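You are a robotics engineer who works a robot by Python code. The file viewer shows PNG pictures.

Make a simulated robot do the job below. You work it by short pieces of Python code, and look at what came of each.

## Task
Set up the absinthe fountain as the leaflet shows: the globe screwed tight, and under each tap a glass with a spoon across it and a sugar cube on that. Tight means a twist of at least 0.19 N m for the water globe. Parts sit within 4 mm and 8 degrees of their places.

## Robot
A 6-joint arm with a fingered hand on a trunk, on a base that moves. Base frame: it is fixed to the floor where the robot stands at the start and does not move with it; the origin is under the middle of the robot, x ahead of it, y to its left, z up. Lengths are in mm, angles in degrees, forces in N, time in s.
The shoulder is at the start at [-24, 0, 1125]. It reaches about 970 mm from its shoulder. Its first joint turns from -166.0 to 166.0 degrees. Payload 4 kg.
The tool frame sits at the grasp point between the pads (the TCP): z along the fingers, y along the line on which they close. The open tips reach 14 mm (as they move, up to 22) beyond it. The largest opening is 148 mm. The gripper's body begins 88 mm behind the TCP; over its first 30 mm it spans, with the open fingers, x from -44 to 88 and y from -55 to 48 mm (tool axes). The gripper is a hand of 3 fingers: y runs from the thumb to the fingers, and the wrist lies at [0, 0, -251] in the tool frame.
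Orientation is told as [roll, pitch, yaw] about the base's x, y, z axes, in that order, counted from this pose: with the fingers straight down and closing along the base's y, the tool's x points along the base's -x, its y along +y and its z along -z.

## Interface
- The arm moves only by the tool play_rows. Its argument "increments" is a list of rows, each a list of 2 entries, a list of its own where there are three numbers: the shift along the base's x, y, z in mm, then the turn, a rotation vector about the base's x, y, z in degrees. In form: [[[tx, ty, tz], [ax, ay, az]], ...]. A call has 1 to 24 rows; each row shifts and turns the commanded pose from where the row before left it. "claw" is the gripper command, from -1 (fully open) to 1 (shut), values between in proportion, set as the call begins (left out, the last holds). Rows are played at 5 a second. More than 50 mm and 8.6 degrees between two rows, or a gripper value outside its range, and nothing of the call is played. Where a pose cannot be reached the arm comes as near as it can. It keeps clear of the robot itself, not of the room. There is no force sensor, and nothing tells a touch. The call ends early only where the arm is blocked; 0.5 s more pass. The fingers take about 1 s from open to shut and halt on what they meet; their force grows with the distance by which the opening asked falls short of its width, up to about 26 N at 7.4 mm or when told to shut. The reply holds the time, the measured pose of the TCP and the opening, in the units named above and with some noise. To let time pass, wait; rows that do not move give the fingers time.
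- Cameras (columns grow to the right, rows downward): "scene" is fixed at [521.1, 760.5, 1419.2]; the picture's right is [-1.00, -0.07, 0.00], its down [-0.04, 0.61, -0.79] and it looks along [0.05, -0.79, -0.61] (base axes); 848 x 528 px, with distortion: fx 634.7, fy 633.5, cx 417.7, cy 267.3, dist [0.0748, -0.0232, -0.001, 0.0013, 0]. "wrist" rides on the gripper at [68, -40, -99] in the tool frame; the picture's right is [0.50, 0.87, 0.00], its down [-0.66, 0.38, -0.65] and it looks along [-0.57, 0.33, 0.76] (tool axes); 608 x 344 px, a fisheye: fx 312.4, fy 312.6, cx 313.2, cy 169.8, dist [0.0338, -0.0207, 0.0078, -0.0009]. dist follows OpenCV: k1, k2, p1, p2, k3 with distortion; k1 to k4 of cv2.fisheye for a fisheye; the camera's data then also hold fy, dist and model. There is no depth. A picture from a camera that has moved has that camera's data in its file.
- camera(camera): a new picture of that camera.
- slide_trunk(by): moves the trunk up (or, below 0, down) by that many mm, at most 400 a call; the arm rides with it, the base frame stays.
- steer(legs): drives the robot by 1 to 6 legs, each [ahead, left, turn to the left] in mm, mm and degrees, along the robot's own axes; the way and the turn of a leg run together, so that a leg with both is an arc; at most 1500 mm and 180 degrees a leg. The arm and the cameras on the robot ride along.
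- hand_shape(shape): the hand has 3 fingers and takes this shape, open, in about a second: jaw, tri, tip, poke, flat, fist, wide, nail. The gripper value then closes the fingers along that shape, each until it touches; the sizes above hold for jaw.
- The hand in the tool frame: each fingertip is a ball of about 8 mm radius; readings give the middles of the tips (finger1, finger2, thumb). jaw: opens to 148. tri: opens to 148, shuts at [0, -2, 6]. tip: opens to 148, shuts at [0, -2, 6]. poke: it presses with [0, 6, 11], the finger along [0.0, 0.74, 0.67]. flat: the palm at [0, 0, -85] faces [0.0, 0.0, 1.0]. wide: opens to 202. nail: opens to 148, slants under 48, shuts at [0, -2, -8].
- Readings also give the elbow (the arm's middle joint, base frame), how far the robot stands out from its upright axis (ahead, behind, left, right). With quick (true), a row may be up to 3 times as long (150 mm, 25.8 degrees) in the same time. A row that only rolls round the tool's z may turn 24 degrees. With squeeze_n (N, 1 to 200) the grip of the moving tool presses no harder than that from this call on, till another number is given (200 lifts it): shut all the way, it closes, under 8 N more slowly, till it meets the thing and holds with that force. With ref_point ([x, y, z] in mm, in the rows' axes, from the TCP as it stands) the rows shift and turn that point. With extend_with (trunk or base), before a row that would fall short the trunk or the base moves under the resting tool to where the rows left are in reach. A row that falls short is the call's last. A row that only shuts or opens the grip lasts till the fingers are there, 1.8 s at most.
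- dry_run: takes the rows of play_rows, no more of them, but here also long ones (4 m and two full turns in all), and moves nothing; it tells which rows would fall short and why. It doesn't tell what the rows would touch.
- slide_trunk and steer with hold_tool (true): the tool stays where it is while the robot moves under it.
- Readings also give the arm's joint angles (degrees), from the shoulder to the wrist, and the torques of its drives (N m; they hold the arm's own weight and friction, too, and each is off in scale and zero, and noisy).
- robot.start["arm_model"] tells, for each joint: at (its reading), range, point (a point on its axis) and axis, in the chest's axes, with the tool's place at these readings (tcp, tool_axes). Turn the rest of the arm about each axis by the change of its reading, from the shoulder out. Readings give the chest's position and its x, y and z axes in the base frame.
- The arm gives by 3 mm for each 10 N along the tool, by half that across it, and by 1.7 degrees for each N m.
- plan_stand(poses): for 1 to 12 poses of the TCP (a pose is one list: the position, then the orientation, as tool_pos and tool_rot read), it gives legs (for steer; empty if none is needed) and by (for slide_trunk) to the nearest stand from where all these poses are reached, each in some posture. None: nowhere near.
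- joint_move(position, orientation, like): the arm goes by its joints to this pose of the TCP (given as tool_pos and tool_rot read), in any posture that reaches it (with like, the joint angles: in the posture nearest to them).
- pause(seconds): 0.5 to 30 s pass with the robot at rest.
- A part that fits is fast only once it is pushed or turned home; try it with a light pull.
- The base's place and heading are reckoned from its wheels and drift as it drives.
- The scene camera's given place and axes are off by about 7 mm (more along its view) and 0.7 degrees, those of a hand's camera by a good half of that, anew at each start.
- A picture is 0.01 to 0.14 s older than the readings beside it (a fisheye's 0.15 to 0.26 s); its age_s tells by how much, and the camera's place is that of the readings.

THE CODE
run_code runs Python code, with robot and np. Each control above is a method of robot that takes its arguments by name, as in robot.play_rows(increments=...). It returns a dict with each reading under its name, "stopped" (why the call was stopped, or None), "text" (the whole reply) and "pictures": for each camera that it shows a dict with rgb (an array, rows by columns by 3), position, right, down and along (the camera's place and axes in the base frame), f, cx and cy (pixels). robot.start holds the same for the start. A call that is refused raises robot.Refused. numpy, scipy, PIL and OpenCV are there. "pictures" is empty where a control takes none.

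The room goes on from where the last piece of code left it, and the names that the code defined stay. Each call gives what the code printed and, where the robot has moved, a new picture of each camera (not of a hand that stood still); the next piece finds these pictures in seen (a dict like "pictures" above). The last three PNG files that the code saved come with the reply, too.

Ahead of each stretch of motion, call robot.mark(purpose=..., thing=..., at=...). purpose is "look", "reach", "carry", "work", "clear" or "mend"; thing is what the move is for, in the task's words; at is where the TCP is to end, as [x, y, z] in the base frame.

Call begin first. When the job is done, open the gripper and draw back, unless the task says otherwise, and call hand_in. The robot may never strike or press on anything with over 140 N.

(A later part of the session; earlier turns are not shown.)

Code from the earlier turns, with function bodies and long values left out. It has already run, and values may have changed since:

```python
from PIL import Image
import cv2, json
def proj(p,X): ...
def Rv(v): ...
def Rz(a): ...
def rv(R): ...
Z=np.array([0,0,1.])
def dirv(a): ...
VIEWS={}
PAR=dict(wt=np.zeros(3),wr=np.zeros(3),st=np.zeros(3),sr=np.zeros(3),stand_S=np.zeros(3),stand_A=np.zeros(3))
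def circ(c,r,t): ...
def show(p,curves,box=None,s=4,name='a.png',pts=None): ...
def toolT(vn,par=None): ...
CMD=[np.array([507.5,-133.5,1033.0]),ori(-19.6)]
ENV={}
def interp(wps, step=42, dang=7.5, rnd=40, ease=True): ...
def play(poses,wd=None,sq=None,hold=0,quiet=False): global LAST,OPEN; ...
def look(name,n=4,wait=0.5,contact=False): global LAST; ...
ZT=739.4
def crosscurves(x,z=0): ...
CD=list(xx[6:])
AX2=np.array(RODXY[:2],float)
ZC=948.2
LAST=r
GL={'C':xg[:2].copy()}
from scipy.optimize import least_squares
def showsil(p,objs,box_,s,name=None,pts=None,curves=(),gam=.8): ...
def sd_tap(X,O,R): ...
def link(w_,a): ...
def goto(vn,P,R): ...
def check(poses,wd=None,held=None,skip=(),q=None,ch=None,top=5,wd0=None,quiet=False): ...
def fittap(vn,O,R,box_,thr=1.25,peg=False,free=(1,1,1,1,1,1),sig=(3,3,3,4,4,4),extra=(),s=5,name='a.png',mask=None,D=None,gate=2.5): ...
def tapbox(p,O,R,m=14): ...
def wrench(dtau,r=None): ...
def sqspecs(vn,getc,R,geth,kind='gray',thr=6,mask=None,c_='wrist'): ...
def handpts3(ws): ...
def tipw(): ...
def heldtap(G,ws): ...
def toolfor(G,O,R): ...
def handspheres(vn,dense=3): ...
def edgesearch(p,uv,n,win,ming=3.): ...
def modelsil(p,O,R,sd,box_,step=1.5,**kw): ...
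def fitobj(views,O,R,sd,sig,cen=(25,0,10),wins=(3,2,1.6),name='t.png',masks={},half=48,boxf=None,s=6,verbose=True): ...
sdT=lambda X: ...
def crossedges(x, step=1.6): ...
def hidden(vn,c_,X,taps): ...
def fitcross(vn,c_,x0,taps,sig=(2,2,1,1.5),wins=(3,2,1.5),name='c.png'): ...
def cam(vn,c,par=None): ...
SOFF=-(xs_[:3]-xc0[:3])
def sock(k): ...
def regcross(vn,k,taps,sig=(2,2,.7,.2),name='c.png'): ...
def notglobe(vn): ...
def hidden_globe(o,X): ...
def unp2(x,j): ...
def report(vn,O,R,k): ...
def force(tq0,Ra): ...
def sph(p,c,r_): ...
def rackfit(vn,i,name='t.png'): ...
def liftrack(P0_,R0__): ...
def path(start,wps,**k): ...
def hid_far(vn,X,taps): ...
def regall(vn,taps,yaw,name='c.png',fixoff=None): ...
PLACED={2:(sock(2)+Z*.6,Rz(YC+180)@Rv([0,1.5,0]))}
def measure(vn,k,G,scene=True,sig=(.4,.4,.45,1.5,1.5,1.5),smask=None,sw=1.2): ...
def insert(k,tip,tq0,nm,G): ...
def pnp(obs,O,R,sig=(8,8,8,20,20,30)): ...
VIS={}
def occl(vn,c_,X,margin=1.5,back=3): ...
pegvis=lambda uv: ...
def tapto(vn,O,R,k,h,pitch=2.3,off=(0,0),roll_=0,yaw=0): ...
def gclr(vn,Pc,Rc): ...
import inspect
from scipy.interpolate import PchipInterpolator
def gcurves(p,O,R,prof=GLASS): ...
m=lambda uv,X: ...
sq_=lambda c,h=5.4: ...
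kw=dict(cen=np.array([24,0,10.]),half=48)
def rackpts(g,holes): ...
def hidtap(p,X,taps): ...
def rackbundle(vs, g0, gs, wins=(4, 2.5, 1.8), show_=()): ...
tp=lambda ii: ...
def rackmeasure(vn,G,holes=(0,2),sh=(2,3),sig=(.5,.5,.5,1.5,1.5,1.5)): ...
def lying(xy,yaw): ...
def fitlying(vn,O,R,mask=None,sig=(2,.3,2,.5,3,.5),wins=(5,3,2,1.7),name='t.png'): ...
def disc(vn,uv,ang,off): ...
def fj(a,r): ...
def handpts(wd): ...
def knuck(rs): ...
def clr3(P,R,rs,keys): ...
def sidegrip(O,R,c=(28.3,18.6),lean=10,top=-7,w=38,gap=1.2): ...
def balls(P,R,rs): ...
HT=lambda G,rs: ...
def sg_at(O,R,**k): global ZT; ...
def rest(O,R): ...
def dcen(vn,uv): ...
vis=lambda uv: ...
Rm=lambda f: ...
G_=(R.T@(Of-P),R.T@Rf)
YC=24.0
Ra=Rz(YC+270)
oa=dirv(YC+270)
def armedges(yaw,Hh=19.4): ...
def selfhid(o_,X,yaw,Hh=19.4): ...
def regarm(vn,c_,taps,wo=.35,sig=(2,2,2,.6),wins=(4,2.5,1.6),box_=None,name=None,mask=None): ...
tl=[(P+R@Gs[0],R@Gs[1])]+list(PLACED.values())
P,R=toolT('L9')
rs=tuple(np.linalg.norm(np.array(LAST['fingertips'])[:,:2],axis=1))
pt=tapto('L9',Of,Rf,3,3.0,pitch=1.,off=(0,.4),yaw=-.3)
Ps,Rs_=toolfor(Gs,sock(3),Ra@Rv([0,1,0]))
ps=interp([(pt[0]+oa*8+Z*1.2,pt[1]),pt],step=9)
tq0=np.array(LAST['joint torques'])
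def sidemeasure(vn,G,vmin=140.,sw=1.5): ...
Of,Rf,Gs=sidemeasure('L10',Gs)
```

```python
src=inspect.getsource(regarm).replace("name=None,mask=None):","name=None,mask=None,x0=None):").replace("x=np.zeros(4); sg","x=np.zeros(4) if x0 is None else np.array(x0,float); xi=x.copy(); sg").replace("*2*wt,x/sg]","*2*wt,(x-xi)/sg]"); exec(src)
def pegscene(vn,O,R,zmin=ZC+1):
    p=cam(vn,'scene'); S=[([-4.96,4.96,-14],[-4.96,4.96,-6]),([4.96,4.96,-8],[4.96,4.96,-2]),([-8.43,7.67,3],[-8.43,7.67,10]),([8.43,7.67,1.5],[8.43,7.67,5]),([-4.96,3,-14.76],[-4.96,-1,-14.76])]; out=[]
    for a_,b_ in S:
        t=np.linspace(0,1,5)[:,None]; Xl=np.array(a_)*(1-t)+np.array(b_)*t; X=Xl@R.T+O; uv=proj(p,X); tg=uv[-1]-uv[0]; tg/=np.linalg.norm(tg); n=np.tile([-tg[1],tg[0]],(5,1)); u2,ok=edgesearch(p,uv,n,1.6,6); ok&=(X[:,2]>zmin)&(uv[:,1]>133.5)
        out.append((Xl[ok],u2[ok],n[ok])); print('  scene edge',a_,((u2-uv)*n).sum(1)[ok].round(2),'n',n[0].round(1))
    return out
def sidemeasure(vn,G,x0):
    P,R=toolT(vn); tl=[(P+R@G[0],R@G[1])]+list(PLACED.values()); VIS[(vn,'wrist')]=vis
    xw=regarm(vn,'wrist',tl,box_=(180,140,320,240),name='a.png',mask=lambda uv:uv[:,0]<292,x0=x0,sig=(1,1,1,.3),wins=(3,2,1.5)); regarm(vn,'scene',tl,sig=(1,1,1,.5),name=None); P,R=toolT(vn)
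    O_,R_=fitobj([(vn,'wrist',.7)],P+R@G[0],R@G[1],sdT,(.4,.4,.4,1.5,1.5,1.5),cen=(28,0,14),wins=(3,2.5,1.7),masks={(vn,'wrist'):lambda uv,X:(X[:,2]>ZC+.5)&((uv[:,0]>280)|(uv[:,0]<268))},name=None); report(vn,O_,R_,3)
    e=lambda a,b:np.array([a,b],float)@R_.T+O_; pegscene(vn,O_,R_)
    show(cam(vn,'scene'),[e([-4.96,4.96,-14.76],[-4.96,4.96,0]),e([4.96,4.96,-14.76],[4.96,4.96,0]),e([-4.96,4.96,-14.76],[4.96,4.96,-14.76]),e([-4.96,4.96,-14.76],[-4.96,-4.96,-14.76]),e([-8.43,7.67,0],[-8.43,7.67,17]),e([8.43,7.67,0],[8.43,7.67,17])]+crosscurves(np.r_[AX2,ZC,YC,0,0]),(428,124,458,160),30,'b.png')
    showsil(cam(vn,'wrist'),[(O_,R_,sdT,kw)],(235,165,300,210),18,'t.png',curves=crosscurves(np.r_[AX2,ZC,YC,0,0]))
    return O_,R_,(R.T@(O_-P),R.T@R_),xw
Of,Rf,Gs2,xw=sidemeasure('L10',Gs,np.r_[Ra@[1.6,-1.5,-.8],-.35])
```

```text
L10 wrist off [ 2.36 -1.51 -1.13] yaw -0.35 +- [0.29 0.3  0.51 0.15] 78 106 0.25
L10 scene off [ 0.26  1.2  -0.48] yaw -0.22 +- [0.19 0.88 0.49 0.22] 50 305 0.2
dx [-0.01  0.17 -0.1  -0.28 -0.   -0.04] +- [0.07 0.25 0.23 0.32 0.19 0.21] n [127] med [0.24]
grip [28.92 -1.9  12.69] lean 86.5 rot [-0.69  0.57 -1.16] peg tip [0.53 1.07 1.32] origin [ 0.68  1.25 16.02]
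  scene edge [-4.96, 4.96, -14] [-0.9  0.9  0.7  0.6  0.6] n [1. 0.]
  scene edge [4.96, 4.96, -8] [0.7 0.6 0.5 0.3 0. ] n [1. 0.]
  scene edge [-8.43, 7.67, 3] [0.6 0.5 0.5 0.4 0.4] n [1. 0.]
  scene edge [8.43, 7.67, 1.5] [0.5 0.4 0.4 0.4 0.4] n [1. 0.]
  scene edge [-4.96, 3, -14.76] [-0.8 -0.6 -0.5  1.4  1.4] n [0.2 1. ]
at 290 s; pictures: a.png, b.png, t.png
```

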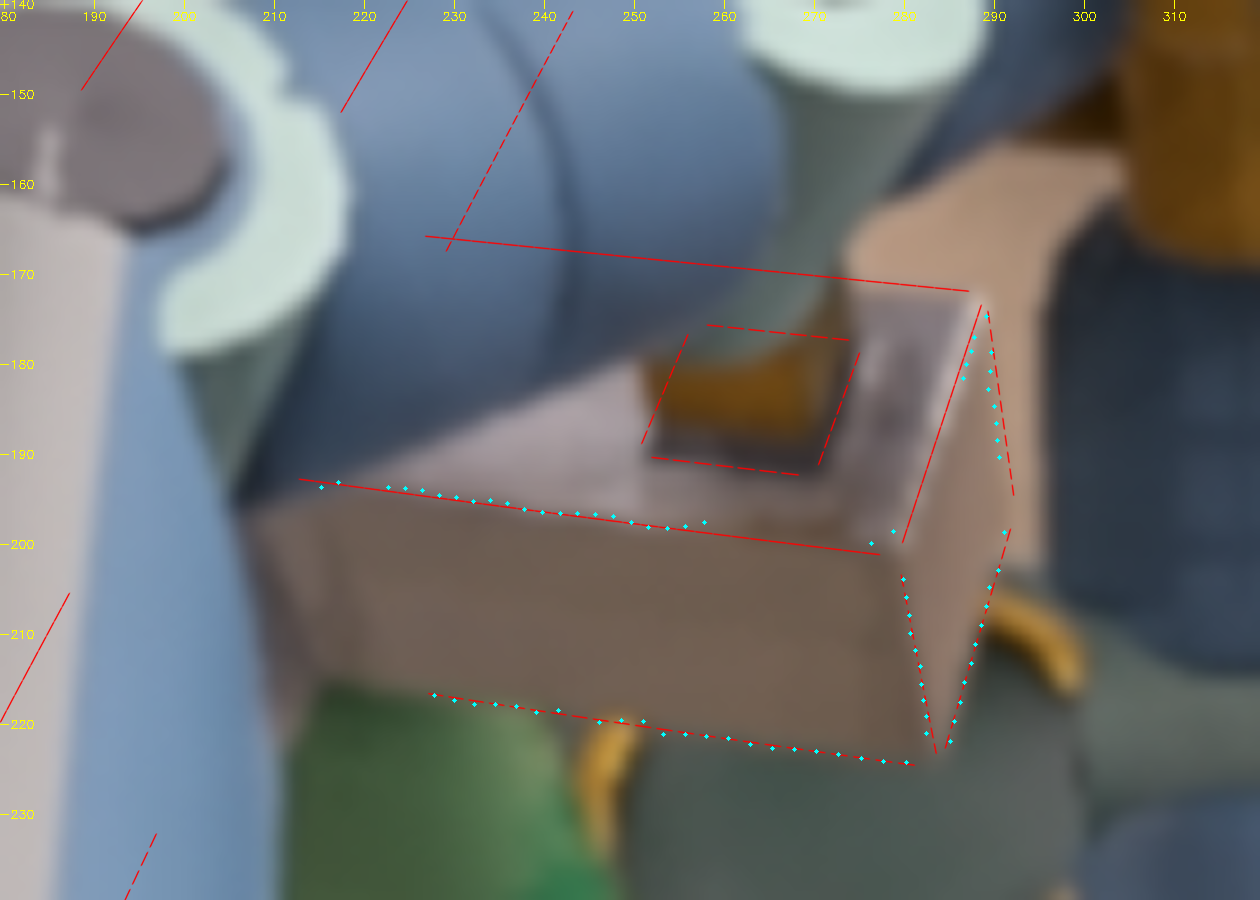

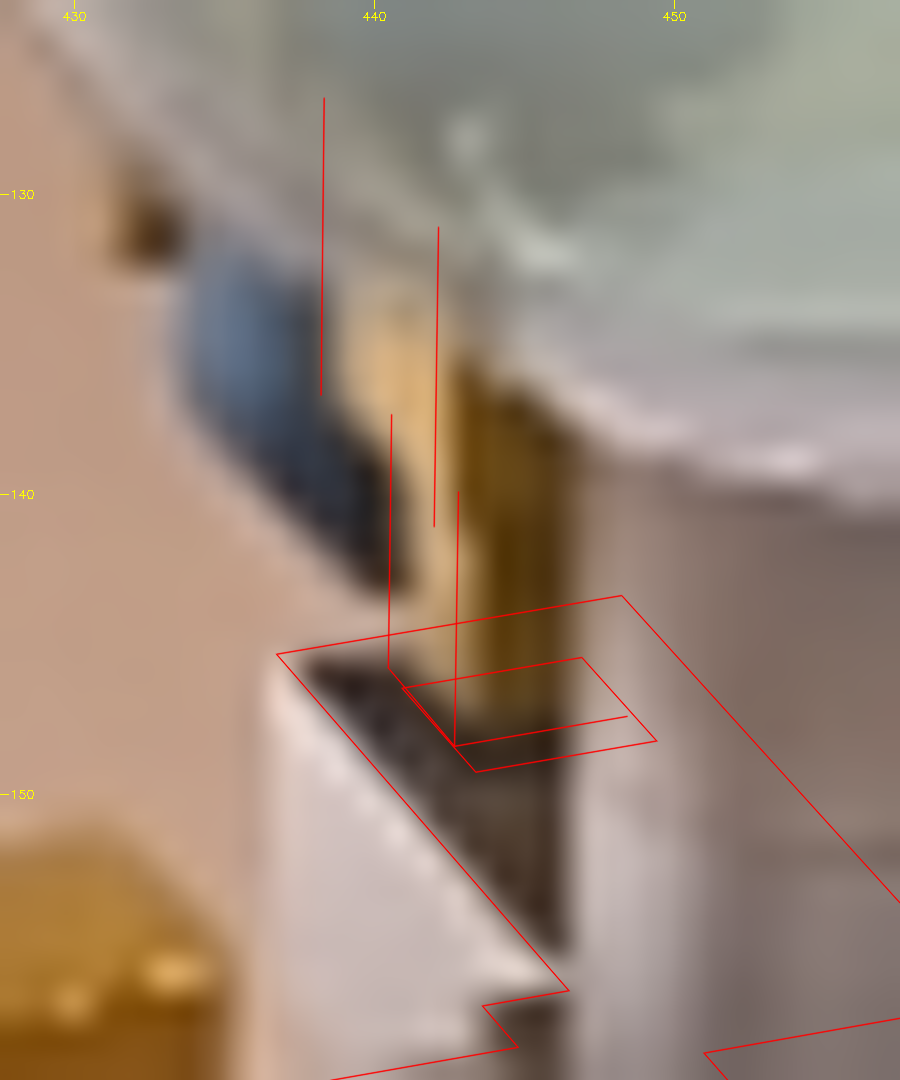

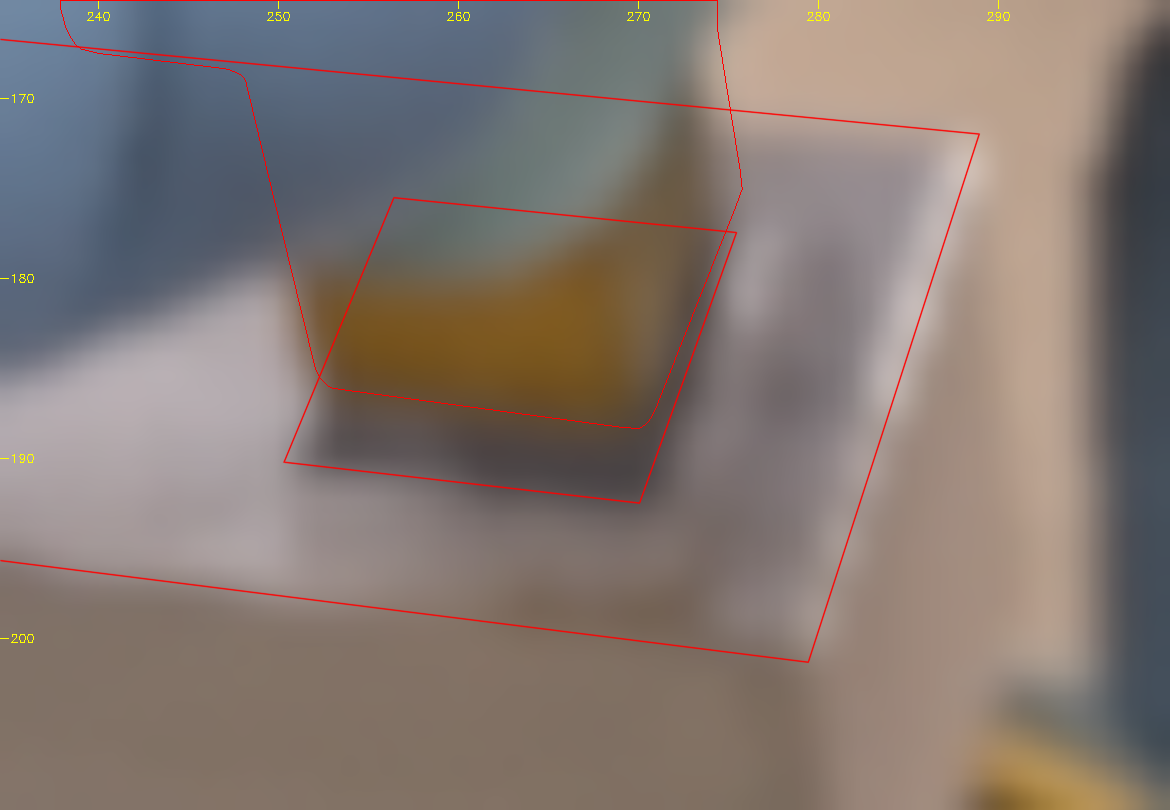

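```python
P0_,R0__=CMD; d=Ra@np.array([.1,-.1,0]); Gs=Gs2
robot.mark(purpose='carry',thing='tap',at=[float(x) for x in P0_+d-Z*4.8])
play([(P0_+d-Z*z,R0__) for z in (1.2,3,4.8)]); print(force(tq0,Ra)); look('L11',n=10,wait=0,contact=True)
Of,Rf,Gs2,xw=sidemeasure('L11',Gs,xw); print('change',Gs2[0]-Gs[0],rv(Gs[1].T@Gs2[1]))
```

```text
t 290.5 pos [544.7, -209.6, 973.0] err [3.57 0.71 1.91] [ 0.1   0.59 -0.39] w 15.2 q [29.6, 46.7, 0.0, 114.8, 96.1, 88.9, -45.3] 
   tq [0.63, -19.12, -0.31, -3.46, 0.16, 1.21, -0.07] tips [[10.3, 5.7, 4.8], [-12.9, 6.8, 5.3], [-0.3, -12.8, 5.0]]
[-0.38  0.18  0.12]
L11 P [ 543.53 -209.92  972.68] read-Pm [1.17 0.32 0.32] Pm-cmd-b [ 0.39  0.19 -0.02] rot-cmd [ 0.12  0.62 -0.43] w 15.2
L11 wrist off [ 1.36 -2.14 -0.44] yaw -0.3 +- [0.3  0.31 0.5  0.17] 80 110 0.28
L11 scene off [ 0.29  1.15 -0.46] yaw -0.18 +- [0.2  0.88 0.5  0.21] 44 306 0.24
dx [ 0.11  0.   -0.05  1.8  -0.51 -0.44] +- [0.07 0.27 0.24 0.92 0.23 0.48] n [94] med [0.22]
grip [28.82 -1.94 12.8 ] lean 86.5 rot [ 1.1   0.07 -1.62] peg tip [-0.06  2.08 -3.74] origin [-0.04  1.79 10.96]
  scene edge [-4.96, 4.96, -14] [-0.9 -1. ] n [1. 0.]
  scene edge [4.96, 4.96, -8] [1.1 1.  0.9 0.7 0.1] n [1. 0.]
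  scene edge [-8.43, 7.67, 3] [0.8 0.7 0.6 0.6 0.6] n [1. 0.]
  scene edge [8.43, 7.67, 1.5] [0.7 0.6 0.6 0.6 0.5] n [1. 0.]
  scene edge [-4.96, 3, -14.76] [] n [0.1 1. ]
change [-0.03  0.45  0.61] [ 1.8  -0.51 -0.44]
at 291 s; pictures: scene, wrist, a.png, b.png, t.png
```

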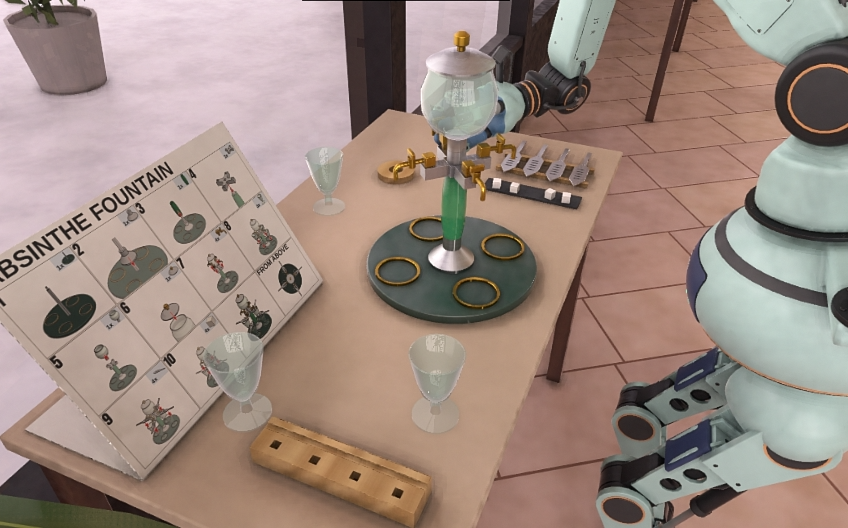

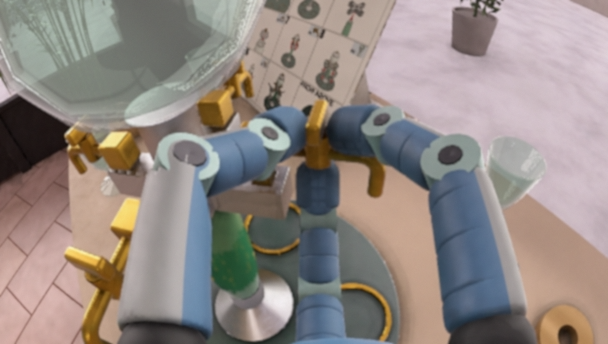

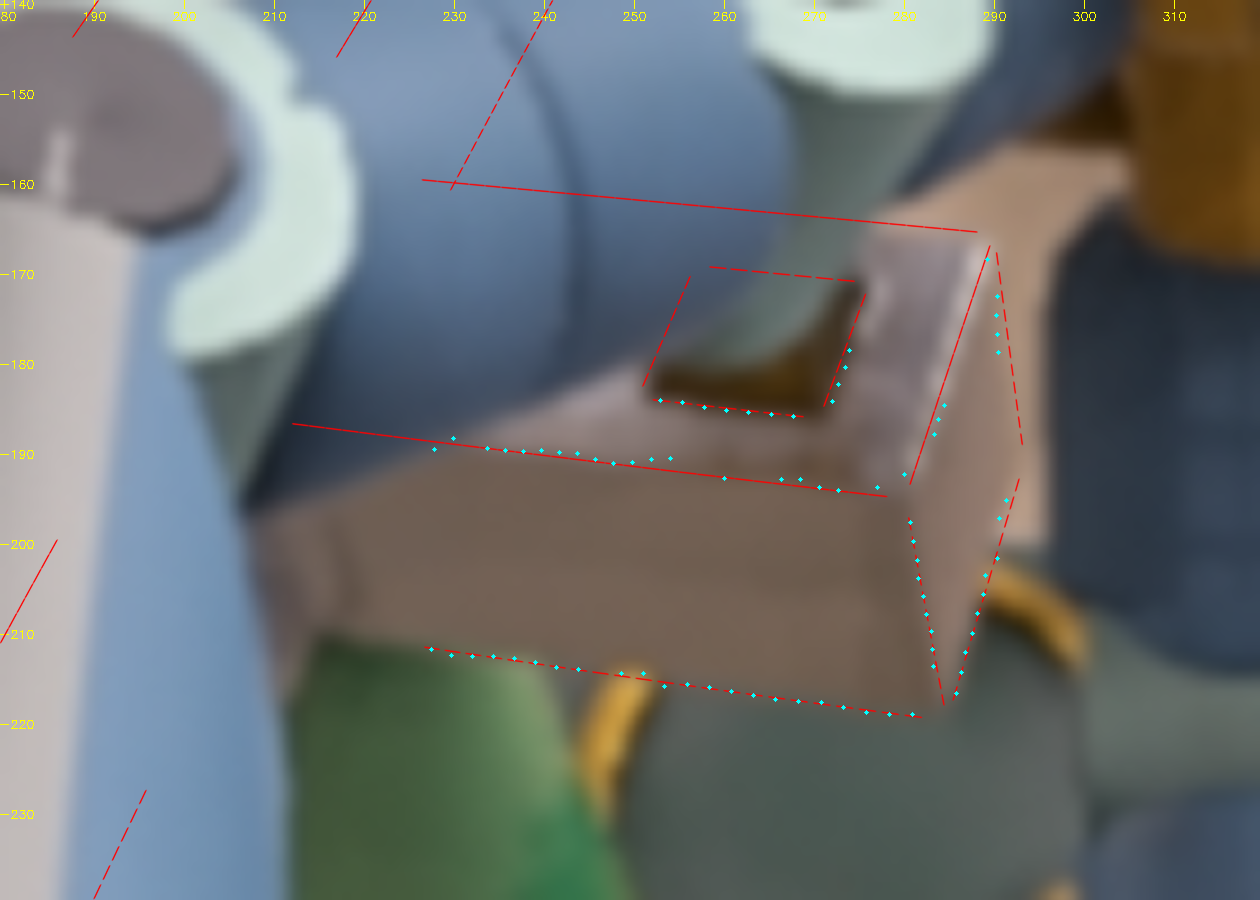

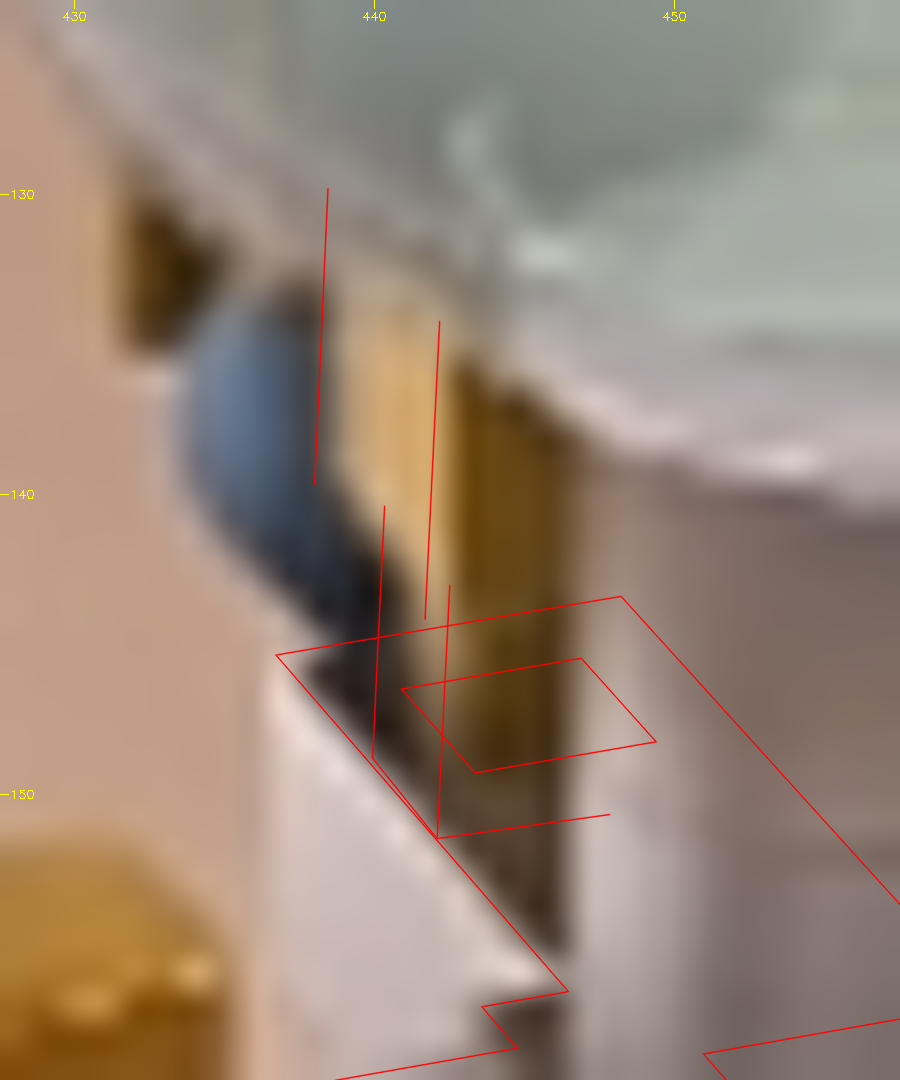

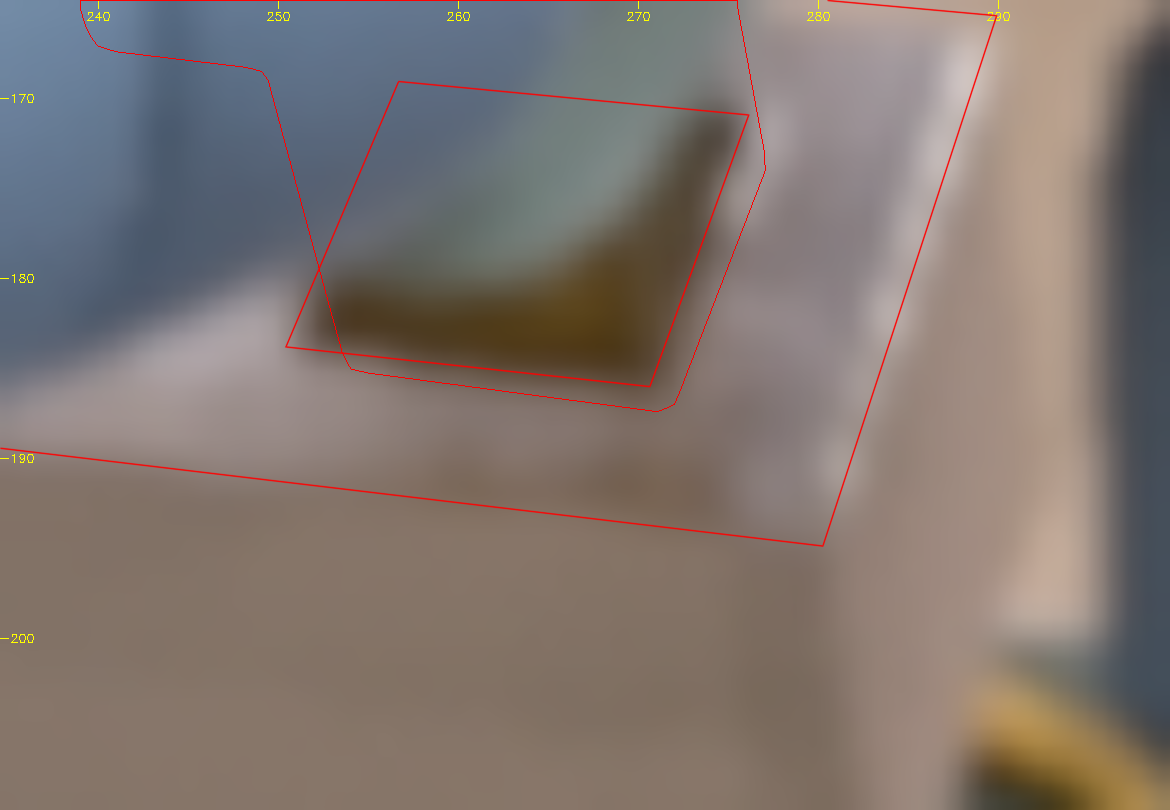

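```python
P0_,R0__=CMD; Gs=Gs2
robot.mark(purpose='carry',thing='tap',at=[float(x) for x in P0_-Z*10])
play([(P0_-Z*z,R0__) for z in (3,6.5,10)]); f1=force(tq0,Ra); print(f1)
if np.linalg.norm(f1)<3:
    robot.mark(purpose='work',thing='tap',at=[float(x) for x in P0_-Z*14])
    play([(P0_-Z*z,R0__) for z in (12,14)]); print(force(tq0,Ra))
look('L12',n=10,wait=0,contact=True)
Of,Rf,Gs2,xw=sidemeasure('L12',Gs,xw); print('change',Gs2[0]-Gs[0],rv(Gs[1].T@Gs2[1]))
```

```text
t 291.4 pos [544.4, -210.5, 963.4] err [ 3.27 -0.19  2.31] [ 0.13  0.55 -0.31] w 15.2 q [29.6, 48.3, 0.0, 114.1, 96.2, 89.0, -46.1] 
   tq [1.3, -19.94, -0.43, -3.66, 0.26, 1.09, -0.08] tips [[10.3, 5.7, 4.8], [-12.9, 6.8, 5.3], [-0.6, -13.5, 5.3]]
[ 0.45 -0.76  0.97]
t 292.2 pos [542.7, -210.0, 961.0] err [1.57 0.31 3.91] [ 0.28  0.53 -0.54] w 14.8 q [29.6, 48.7, 0.0, 113.9, 96.2, 89.2, -46.2] 
   tq [-0.13, -15.65, -0.49, -2.38, -0.88, -0.51, -0.13] tips [[10.3, 5.7, 4.8], [-12.9, 6.8, 5.3], [0.3, -13.9, 5.3]]
[-1.92  0.07 -7.09]
L12 P [ 542.68 -210.55  960.81] read-Pm [0.02 0.55 0.19] Pm-cmd-b [-0.45 -0.44  2.12] rot-cmd [ 0.28  0.53 -0.52] w 14.8
L12 wrist off [ 1.93 -2.1  -0.42] yaw -0.34 +- [0.38 0.4  0.63 0.2 ] 38 79 0.47
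L12 scene off [-0.03  0.92 -0.47] yaw -0.05 +- [0.22 0.88 0.5  0.24] 35 290 0.27
dx [-0.24  0.4   0.15  0.99  1.29  0.03] +- [0.1  0.29 0.27 1.   0.34 0.5 ] n [81] med [0.21]
grip [29.08 -2.36 12.71] lean 86.6 rot [ 2.26  1.45 -1.68] peg tip [ -0.13   2.09 -14.7 ] origin [ 0.23  1.5  -0.01]
  scene edge [-4.96, 4.96, -14] [] n [1.  0.1]
  scene edge [4.96, 4.96, -8] [] n [1.  0.1]
  scene edge [-8.43, 7.67, 3] [1.1 0.9 0.9 0.8 0.8] n [1.  0.1]
  scene edge [8.43, 7.67, 1.5] [0.8 0.7 0.7 0.7 0.7] n [1.  0.1]
  scene edge [-4.96, 3, -14.76] [] n [0.1 1. ]
change [ 0.49 -0.79  0.66] [0.99 1.29 0.03]
at 292 s; pictures: scene, wrist, a.png, b.png, t.png
```

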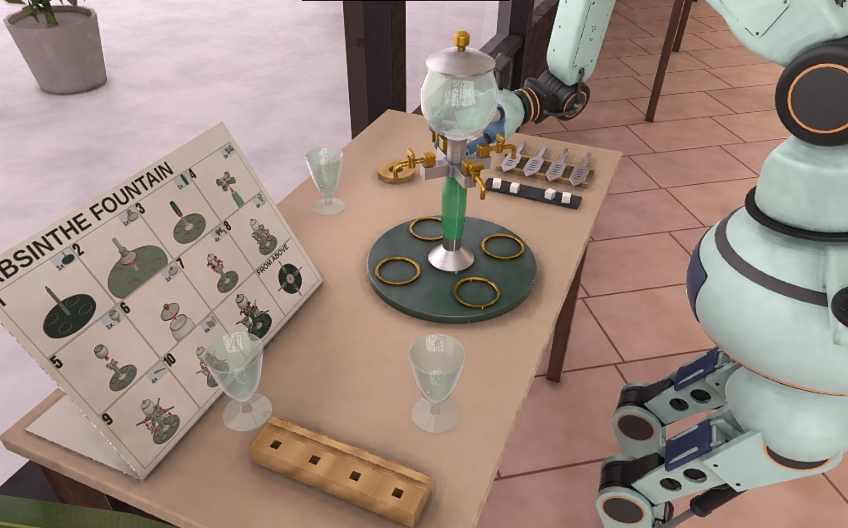

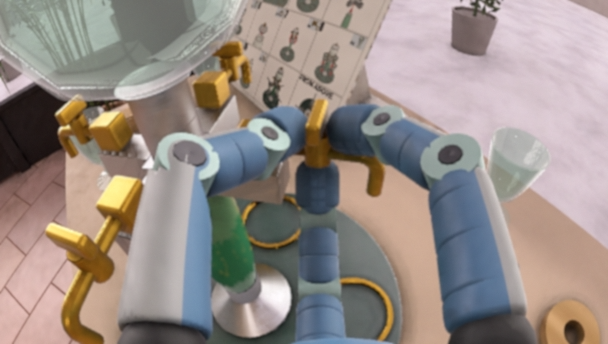

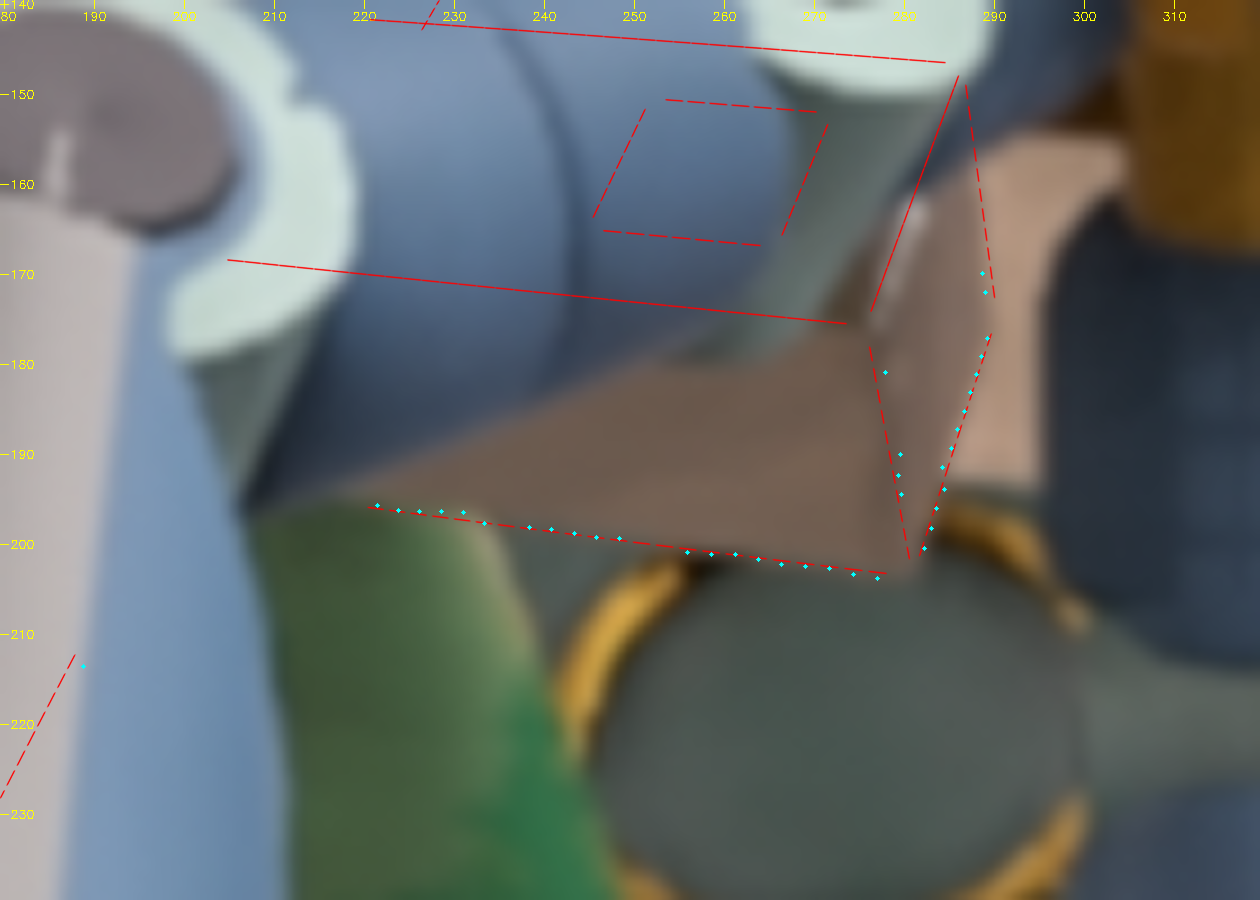

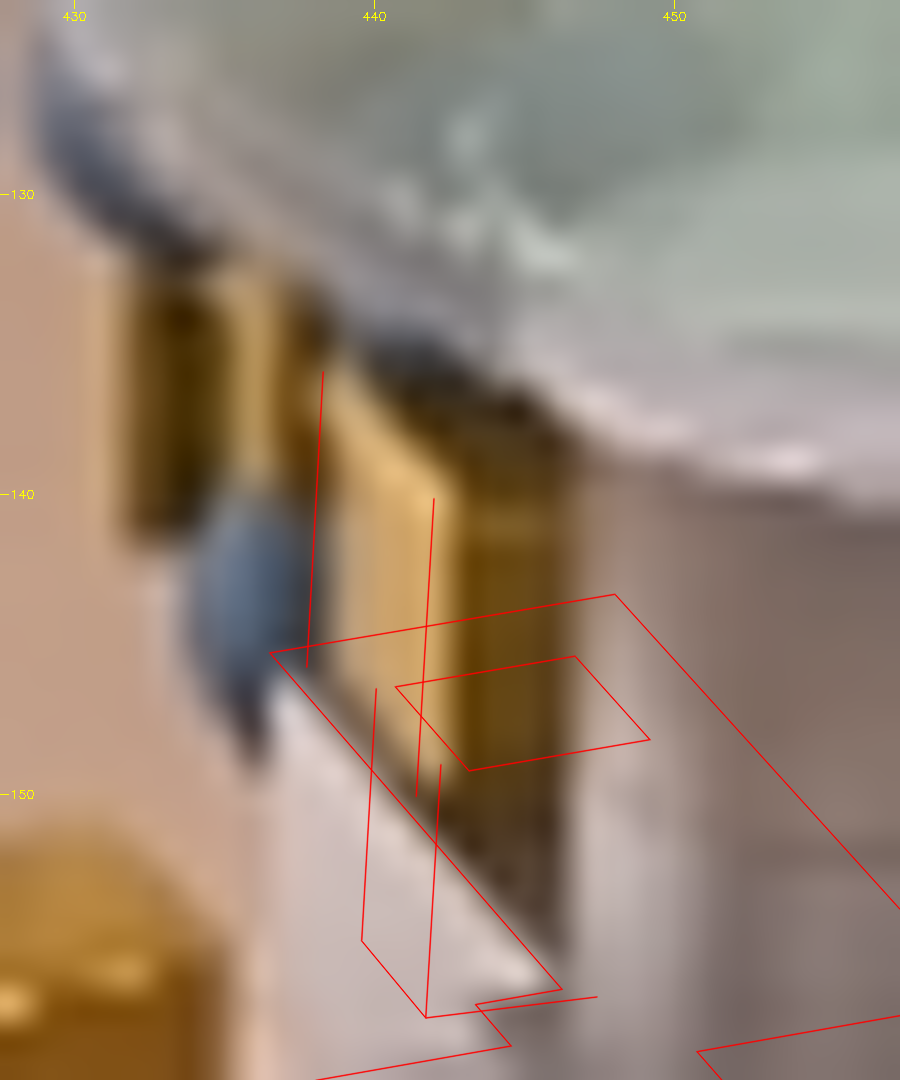

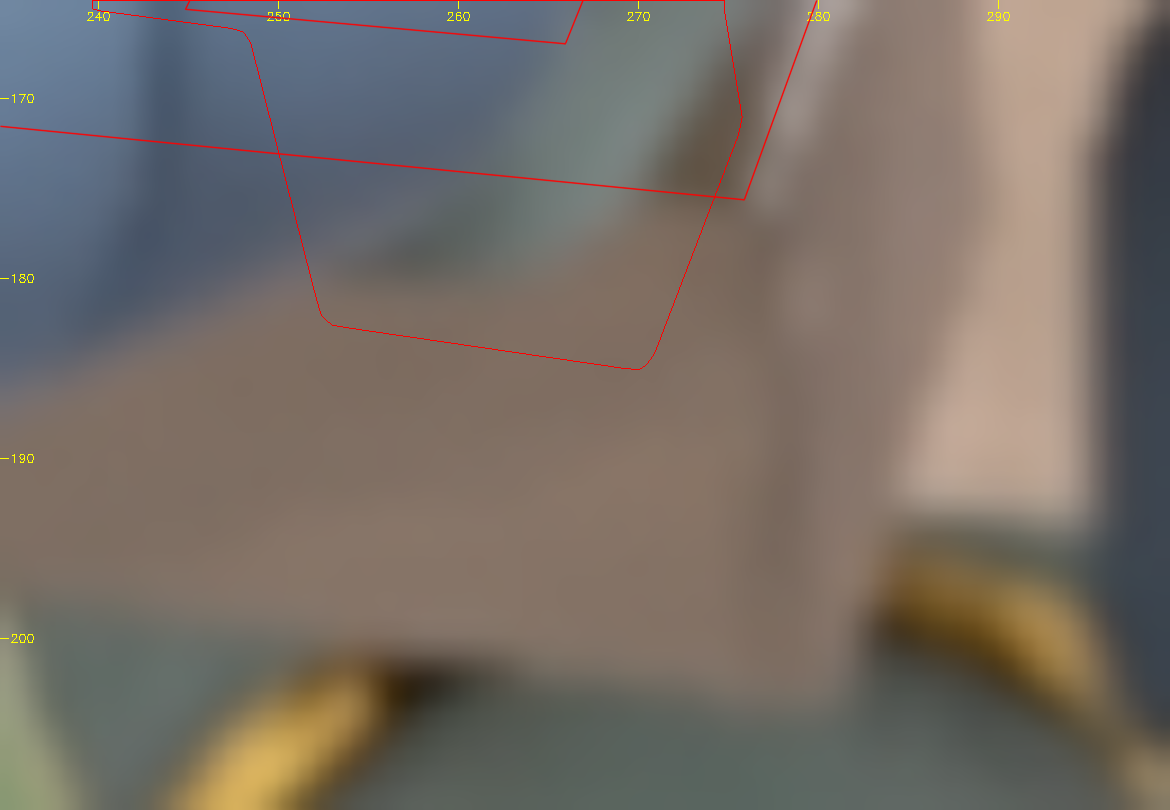

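```python
PLACED[3]=(sock(3)+Z*.5,Ra@Rv([0,1.5,0])); ENV['t3']=(sd_tap,*PLACED[3])
print(GL)
def inview(vn,X,c_='wrist'):
    p=cam(vn,c_); uv=proj(p,X); h,w_=p['rgb'].shape[:2]; return ((X-p['position'])@p['along']>20).all() and (uv[:,0]>0).all() and (uv[:,0]<w_).all() and (uv[:,1]>0).all() and (uv[:,1]<h).all()
for nm,xy in (('A',(766.6,-320)),('B',(495.4,-632))):
    X=np.array([[*xy,ZT],[*xy,ZT+114]]); L=[]
    for vn in VIEWS:
        try:
            if inview(vn,X) and not occl(vn,'wrist',X,5).any(): L.append((vn,int(np.linalg.norm(cam(vn,'wrist')['position']-X[1]))))
        except Exception as e: pass
    print(nm,L)
```

```text
{'C': array([532.37, 192.04]), 'D': array([784.63, 204.46])}
A [('C4', 388), ('C5', 374), ('C6', 372), ('D1', 320), ('D3', 302), ('D4', 302), ('D5', 302), ('D9', 491), ('D13', 485), ('D14', 489), ('H4', 479), ('H5', 475), ('H6c', 468), ('J8', 330), ('J9', 325), ('J10c', 315), ('K1', 321)]
B [('D14', 600), ('E5', 622), ('E7', 616), ('F1', 727), ('I7', 666)]
at 292 s; pictures: none, as the robot has not moved
```

```python
GP=np.array([(7.3,7),(6.5,16),(6.5,26),(8,30),(14,38),(20.5,50),(27.5,70),(32.6,95),(35.5,114.6)]); GF=[32.1,1.5]
def gpts(pos,O,R,prof=None,foot=None):
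    prof=GP if prof is None else prof; foot=foot or GF
    f=PchipInterpolator(prof[:,1],prof[:,0]); q=(pos-O)@R; D=np.hypot(q[0],q[1]); a0=np.arctan2(q[1],q[0]); H=prof[-1,1]; t=np.r_[np.arange(10,27,2.),np.arange(33,H-2,2.)]; L=[];K=[]
    def side(t,s):
        cs=(f(t)+f(t,1)*(q[2]-t))/D; a=a0+s*np.arccos(np.clip(cs,-1,1)); return np.c_[f(t)*np.cos(a),f(t)*np.sin(a),t],np.abs(cs)<.9
    X=[];X2=[];ok=[]
    for s in(1,-1): a,k=side(t,s); X.append(a); ok.append(k); X2.append(side(t+.2,s)[0]); K+=[0]*len(t)
    tt=np.degrees(a0)+np.arange(0,360,6.)
    for tag,(r,z) in ((1,foot),(2,(prof[-1,0],H))): X.append(circ(np.array([0,0,z]),r,tt)); X2.append(circ(np.array([0,0,z]),r,tt+.3)); ok.append(np.ones(len(tt),bool)); K+=[tag]*len(tt)
    return np.vstack(X)@R.T+O,np.vstack(X2)@R.T+O,np.concatenate(ok),np.array(K)
def fitG(views,O,R=np.eye(3),sig=(5,5,.5,.05,.05),wins=(5,3,2,1.6),name='g.png',masks={},ming=2.5,verbose=True):
    sg=np.array(sig,float); x=np.zeros(5); ps_=[cam(v[0],v[1]) for v in views]; cz=np.array([0,0,70.])
    def pose(x): R2=R@Rv([x[3],x[4],0]); return O+R@(x[:3]+cz)-R2@cz,R2
    for win in wins:
        dat=[]
        for v,p in zip(views,ps_):
            X,X2,ok,K=gpts(p['position'],*pose(x)); uv=proj(p,X); tg=proj(p,X2)-uv; tg/=np.linalg.norm(tg,axis=1)[:,None]+1e-9; n=np.c_[-tg[:,1],tg[:,0]]
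            u2,k=edgesearch(p,uv,n,win if v[1]=='wrist' else max(1.3,win*.6),ming); ok=ok&k&~occl(v[0],v[1],X,2,0)
            if v[:2] in masks: ok&=masks[v[:2]](uv,X,K)
            dat.append((ok,u2[ok],n[ok]))
        fs=.2*win+.1; res=lambda x:[((proj(p,gpts(p['position'],*pose(x))[0][d[0]])-d[1])*d[2]).sum(1) for p,d in zip(ps_,dat)]
        f_=lambda x:np.concatenate([np.sign(r_)*fs*np.sqrt(np.log1p((r_/fs)**2))*v[2] for r_,v in zip(res(x),views)]+[x/sg])
        jac=lambda x:np.array([(f_(x+e*sg*.01)-f_(x-e*sg*.01))/(.02*(e@sg)) for e in np.eye(5)]).T
        sol=least_squares(f_,x,jac=jac,x_scale=sg,max_nfev=12); x=sol.x
    O2,R2=pose(x)
    if verbose: print('glass',O2,'tilt',rv(R2)[:2],'dx',x,'+-',np.sqrt(np.diag(np.linalg.inv(sol.jac.T@sol.jac))),'n',[len(r_) for r_ in res(x)],'med',[float(np.median(np.abs(r_)).round(2)) for r_ in res(x)])
    if name:
        ims=[]
        for p,d in zip(ps_,dat):
            X,X2,ok,K=gpts(p['position'],O2,R2); uv=proj(p,X); h,w_=p['rgb'].shape[:2]; bx=[max(uv[:,0].min()-8,0),max(uv[:,1].min()-8,0),min(uv[:,0].max()+8,w_),min(uv[:,1].max()+8,h)]
            cs=gcurves(p,O2,R2,[(0,0),(0,0)]+[tuple(a) for a in GP]); im=show(p,cs,bx,max(2,int(700/max(bx[2]-bx[0],bx[3]-bx[1]))),None,d[1]); ims.append(im)
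        H=max(i.shape[0] for i in ims); im=np.hstack([np.pad(i,((0,H-i.shape[0]),(0,0),(0,0))) for i in ims])
        if im.shape[1]>1900: im=cv2.resize(im,None,fx=1900/im.shape[1],fy=1900/im.shape[1],interpolation=cv2.INTER_AREA)
        Image.fromarray(im).save(name)
    return O2,R2
GO={}
GO['A']=fitG([('F1s','scene',1.5),('J8','wrist',1),('K1','wrist',1),('H4','wrist',1)],np.array([766.6,-320,ZT]),wins=(7,4,2.5,1.6),name='a.png')[0]
GO['B']=fitG([('D14','wrist',1),('E7','wrist',1),('I7','wrist',1)],np.array([495.4,-632,ZT]),sig=(10,10,.5,.05,.05),wins=(7,4,2.5,1.6),name='b.png')[0]
GO['C']=fitG([('K2','wrist',1),('K4','wrist',1),('F1s','scene',1.5)],np.array([*GL['C'],ZT]),name='c.png')[0]
```

```text
Traceback (most recent call last):
  File "code225", line 19, in fitG
    u2,k=edgesearch(p,uv,n,win if v[1]=='wrist' else max(1.3,win*.6),ming); ok=ok&k&~occl(v[0],v[1],X,2,0)
                                                                                     ~~~~^^^^^^^^^^^^^^^^^
  File "code150", line 5, in occl
    o_=_occl(vn,c_,X,margin,back)
  File "code123", line 8, in occl
    C,r_=handspheres(vn); o=cam(vn,c_)['position']; d=X-o; L=np.linalg.norm(d,axis=1); d/=L[:,None]
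         ~~~~~~~~~~~^^^^
  File "code123", line 3, in handspheres
    L=VIEWS[vn]['last']; T_=np.array(L['fingertips']); ws=np.clip((np.hypot(*T_[:,:2].T)-8)*2,0,148); H=handpts3(ws); P,R=toolT(vn); out=[H[36:]]
      ~~~~~~~~~^^^^^^^^
KeyError: 'last'
at 292 s; pictures: none, as the robot has not moved
```

```python
_occl2=occl
def occl(vn,c_,X,margin=1.5,back=3): return _occl2(vn,c_,X,margin,back) if 'last' in VIEWS[vn] else np.zeros(len(X),bool)
GO['A']=fitG([('F1s','scene',1.5),('J8','wrist',1),('K1','wrist',1),('H4','wrist',1)],np.array([766.6,-320,ZT]),wins=(7,4,2.5,1.6),name='a.png')[0]
GO['B']=fitG([('D14','wrist',1),('E7','wrist',1),('I7','wrist',1)],np.array([495.4,-632,ZT]),sig=(10,10,.5,.05,.05),wins=(7,4,2.5,1.6),name='b.png')[0]
GO['C']=fitG([('K2','wrist',1),('K4','wrist',1),('F1s','scene',1.5)],np.array([*GL['C'],ZT]),name='c.png')[0]
```

```text
glass [ 766.18 -319.7   739.96] tilt [-0.   -0.01] dx [-0.43  0.3   0.56 -0.   -0.01] +- [0.13 0.14 0.16 0.05 0.05] n [201, 154, 126, 197] med [0.21, 0.44, 0.83, 0.24]
glass [ 495.56 -634.4   739.53] tilt [ 0. -0.] dx [ 0.16 -2.41  0.13  0.   -0.  ] +- [0.16 0.61 0.4  0.05 0.05] n [208, 121, 182] med [0.33, 0.26, 0.49]
glass [531.8  191.38 738.91] tilt [ 0.04 -0.01] dx [-0.58 -0.71 -0.49  0.04 -0.01] +- [0.08 0.21 0.16 0.05 0.04] n [127, 159, 190] med [0.58, 0.48, 0.41]
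at 292 s; pictures: a.png, b.png, c.png
```

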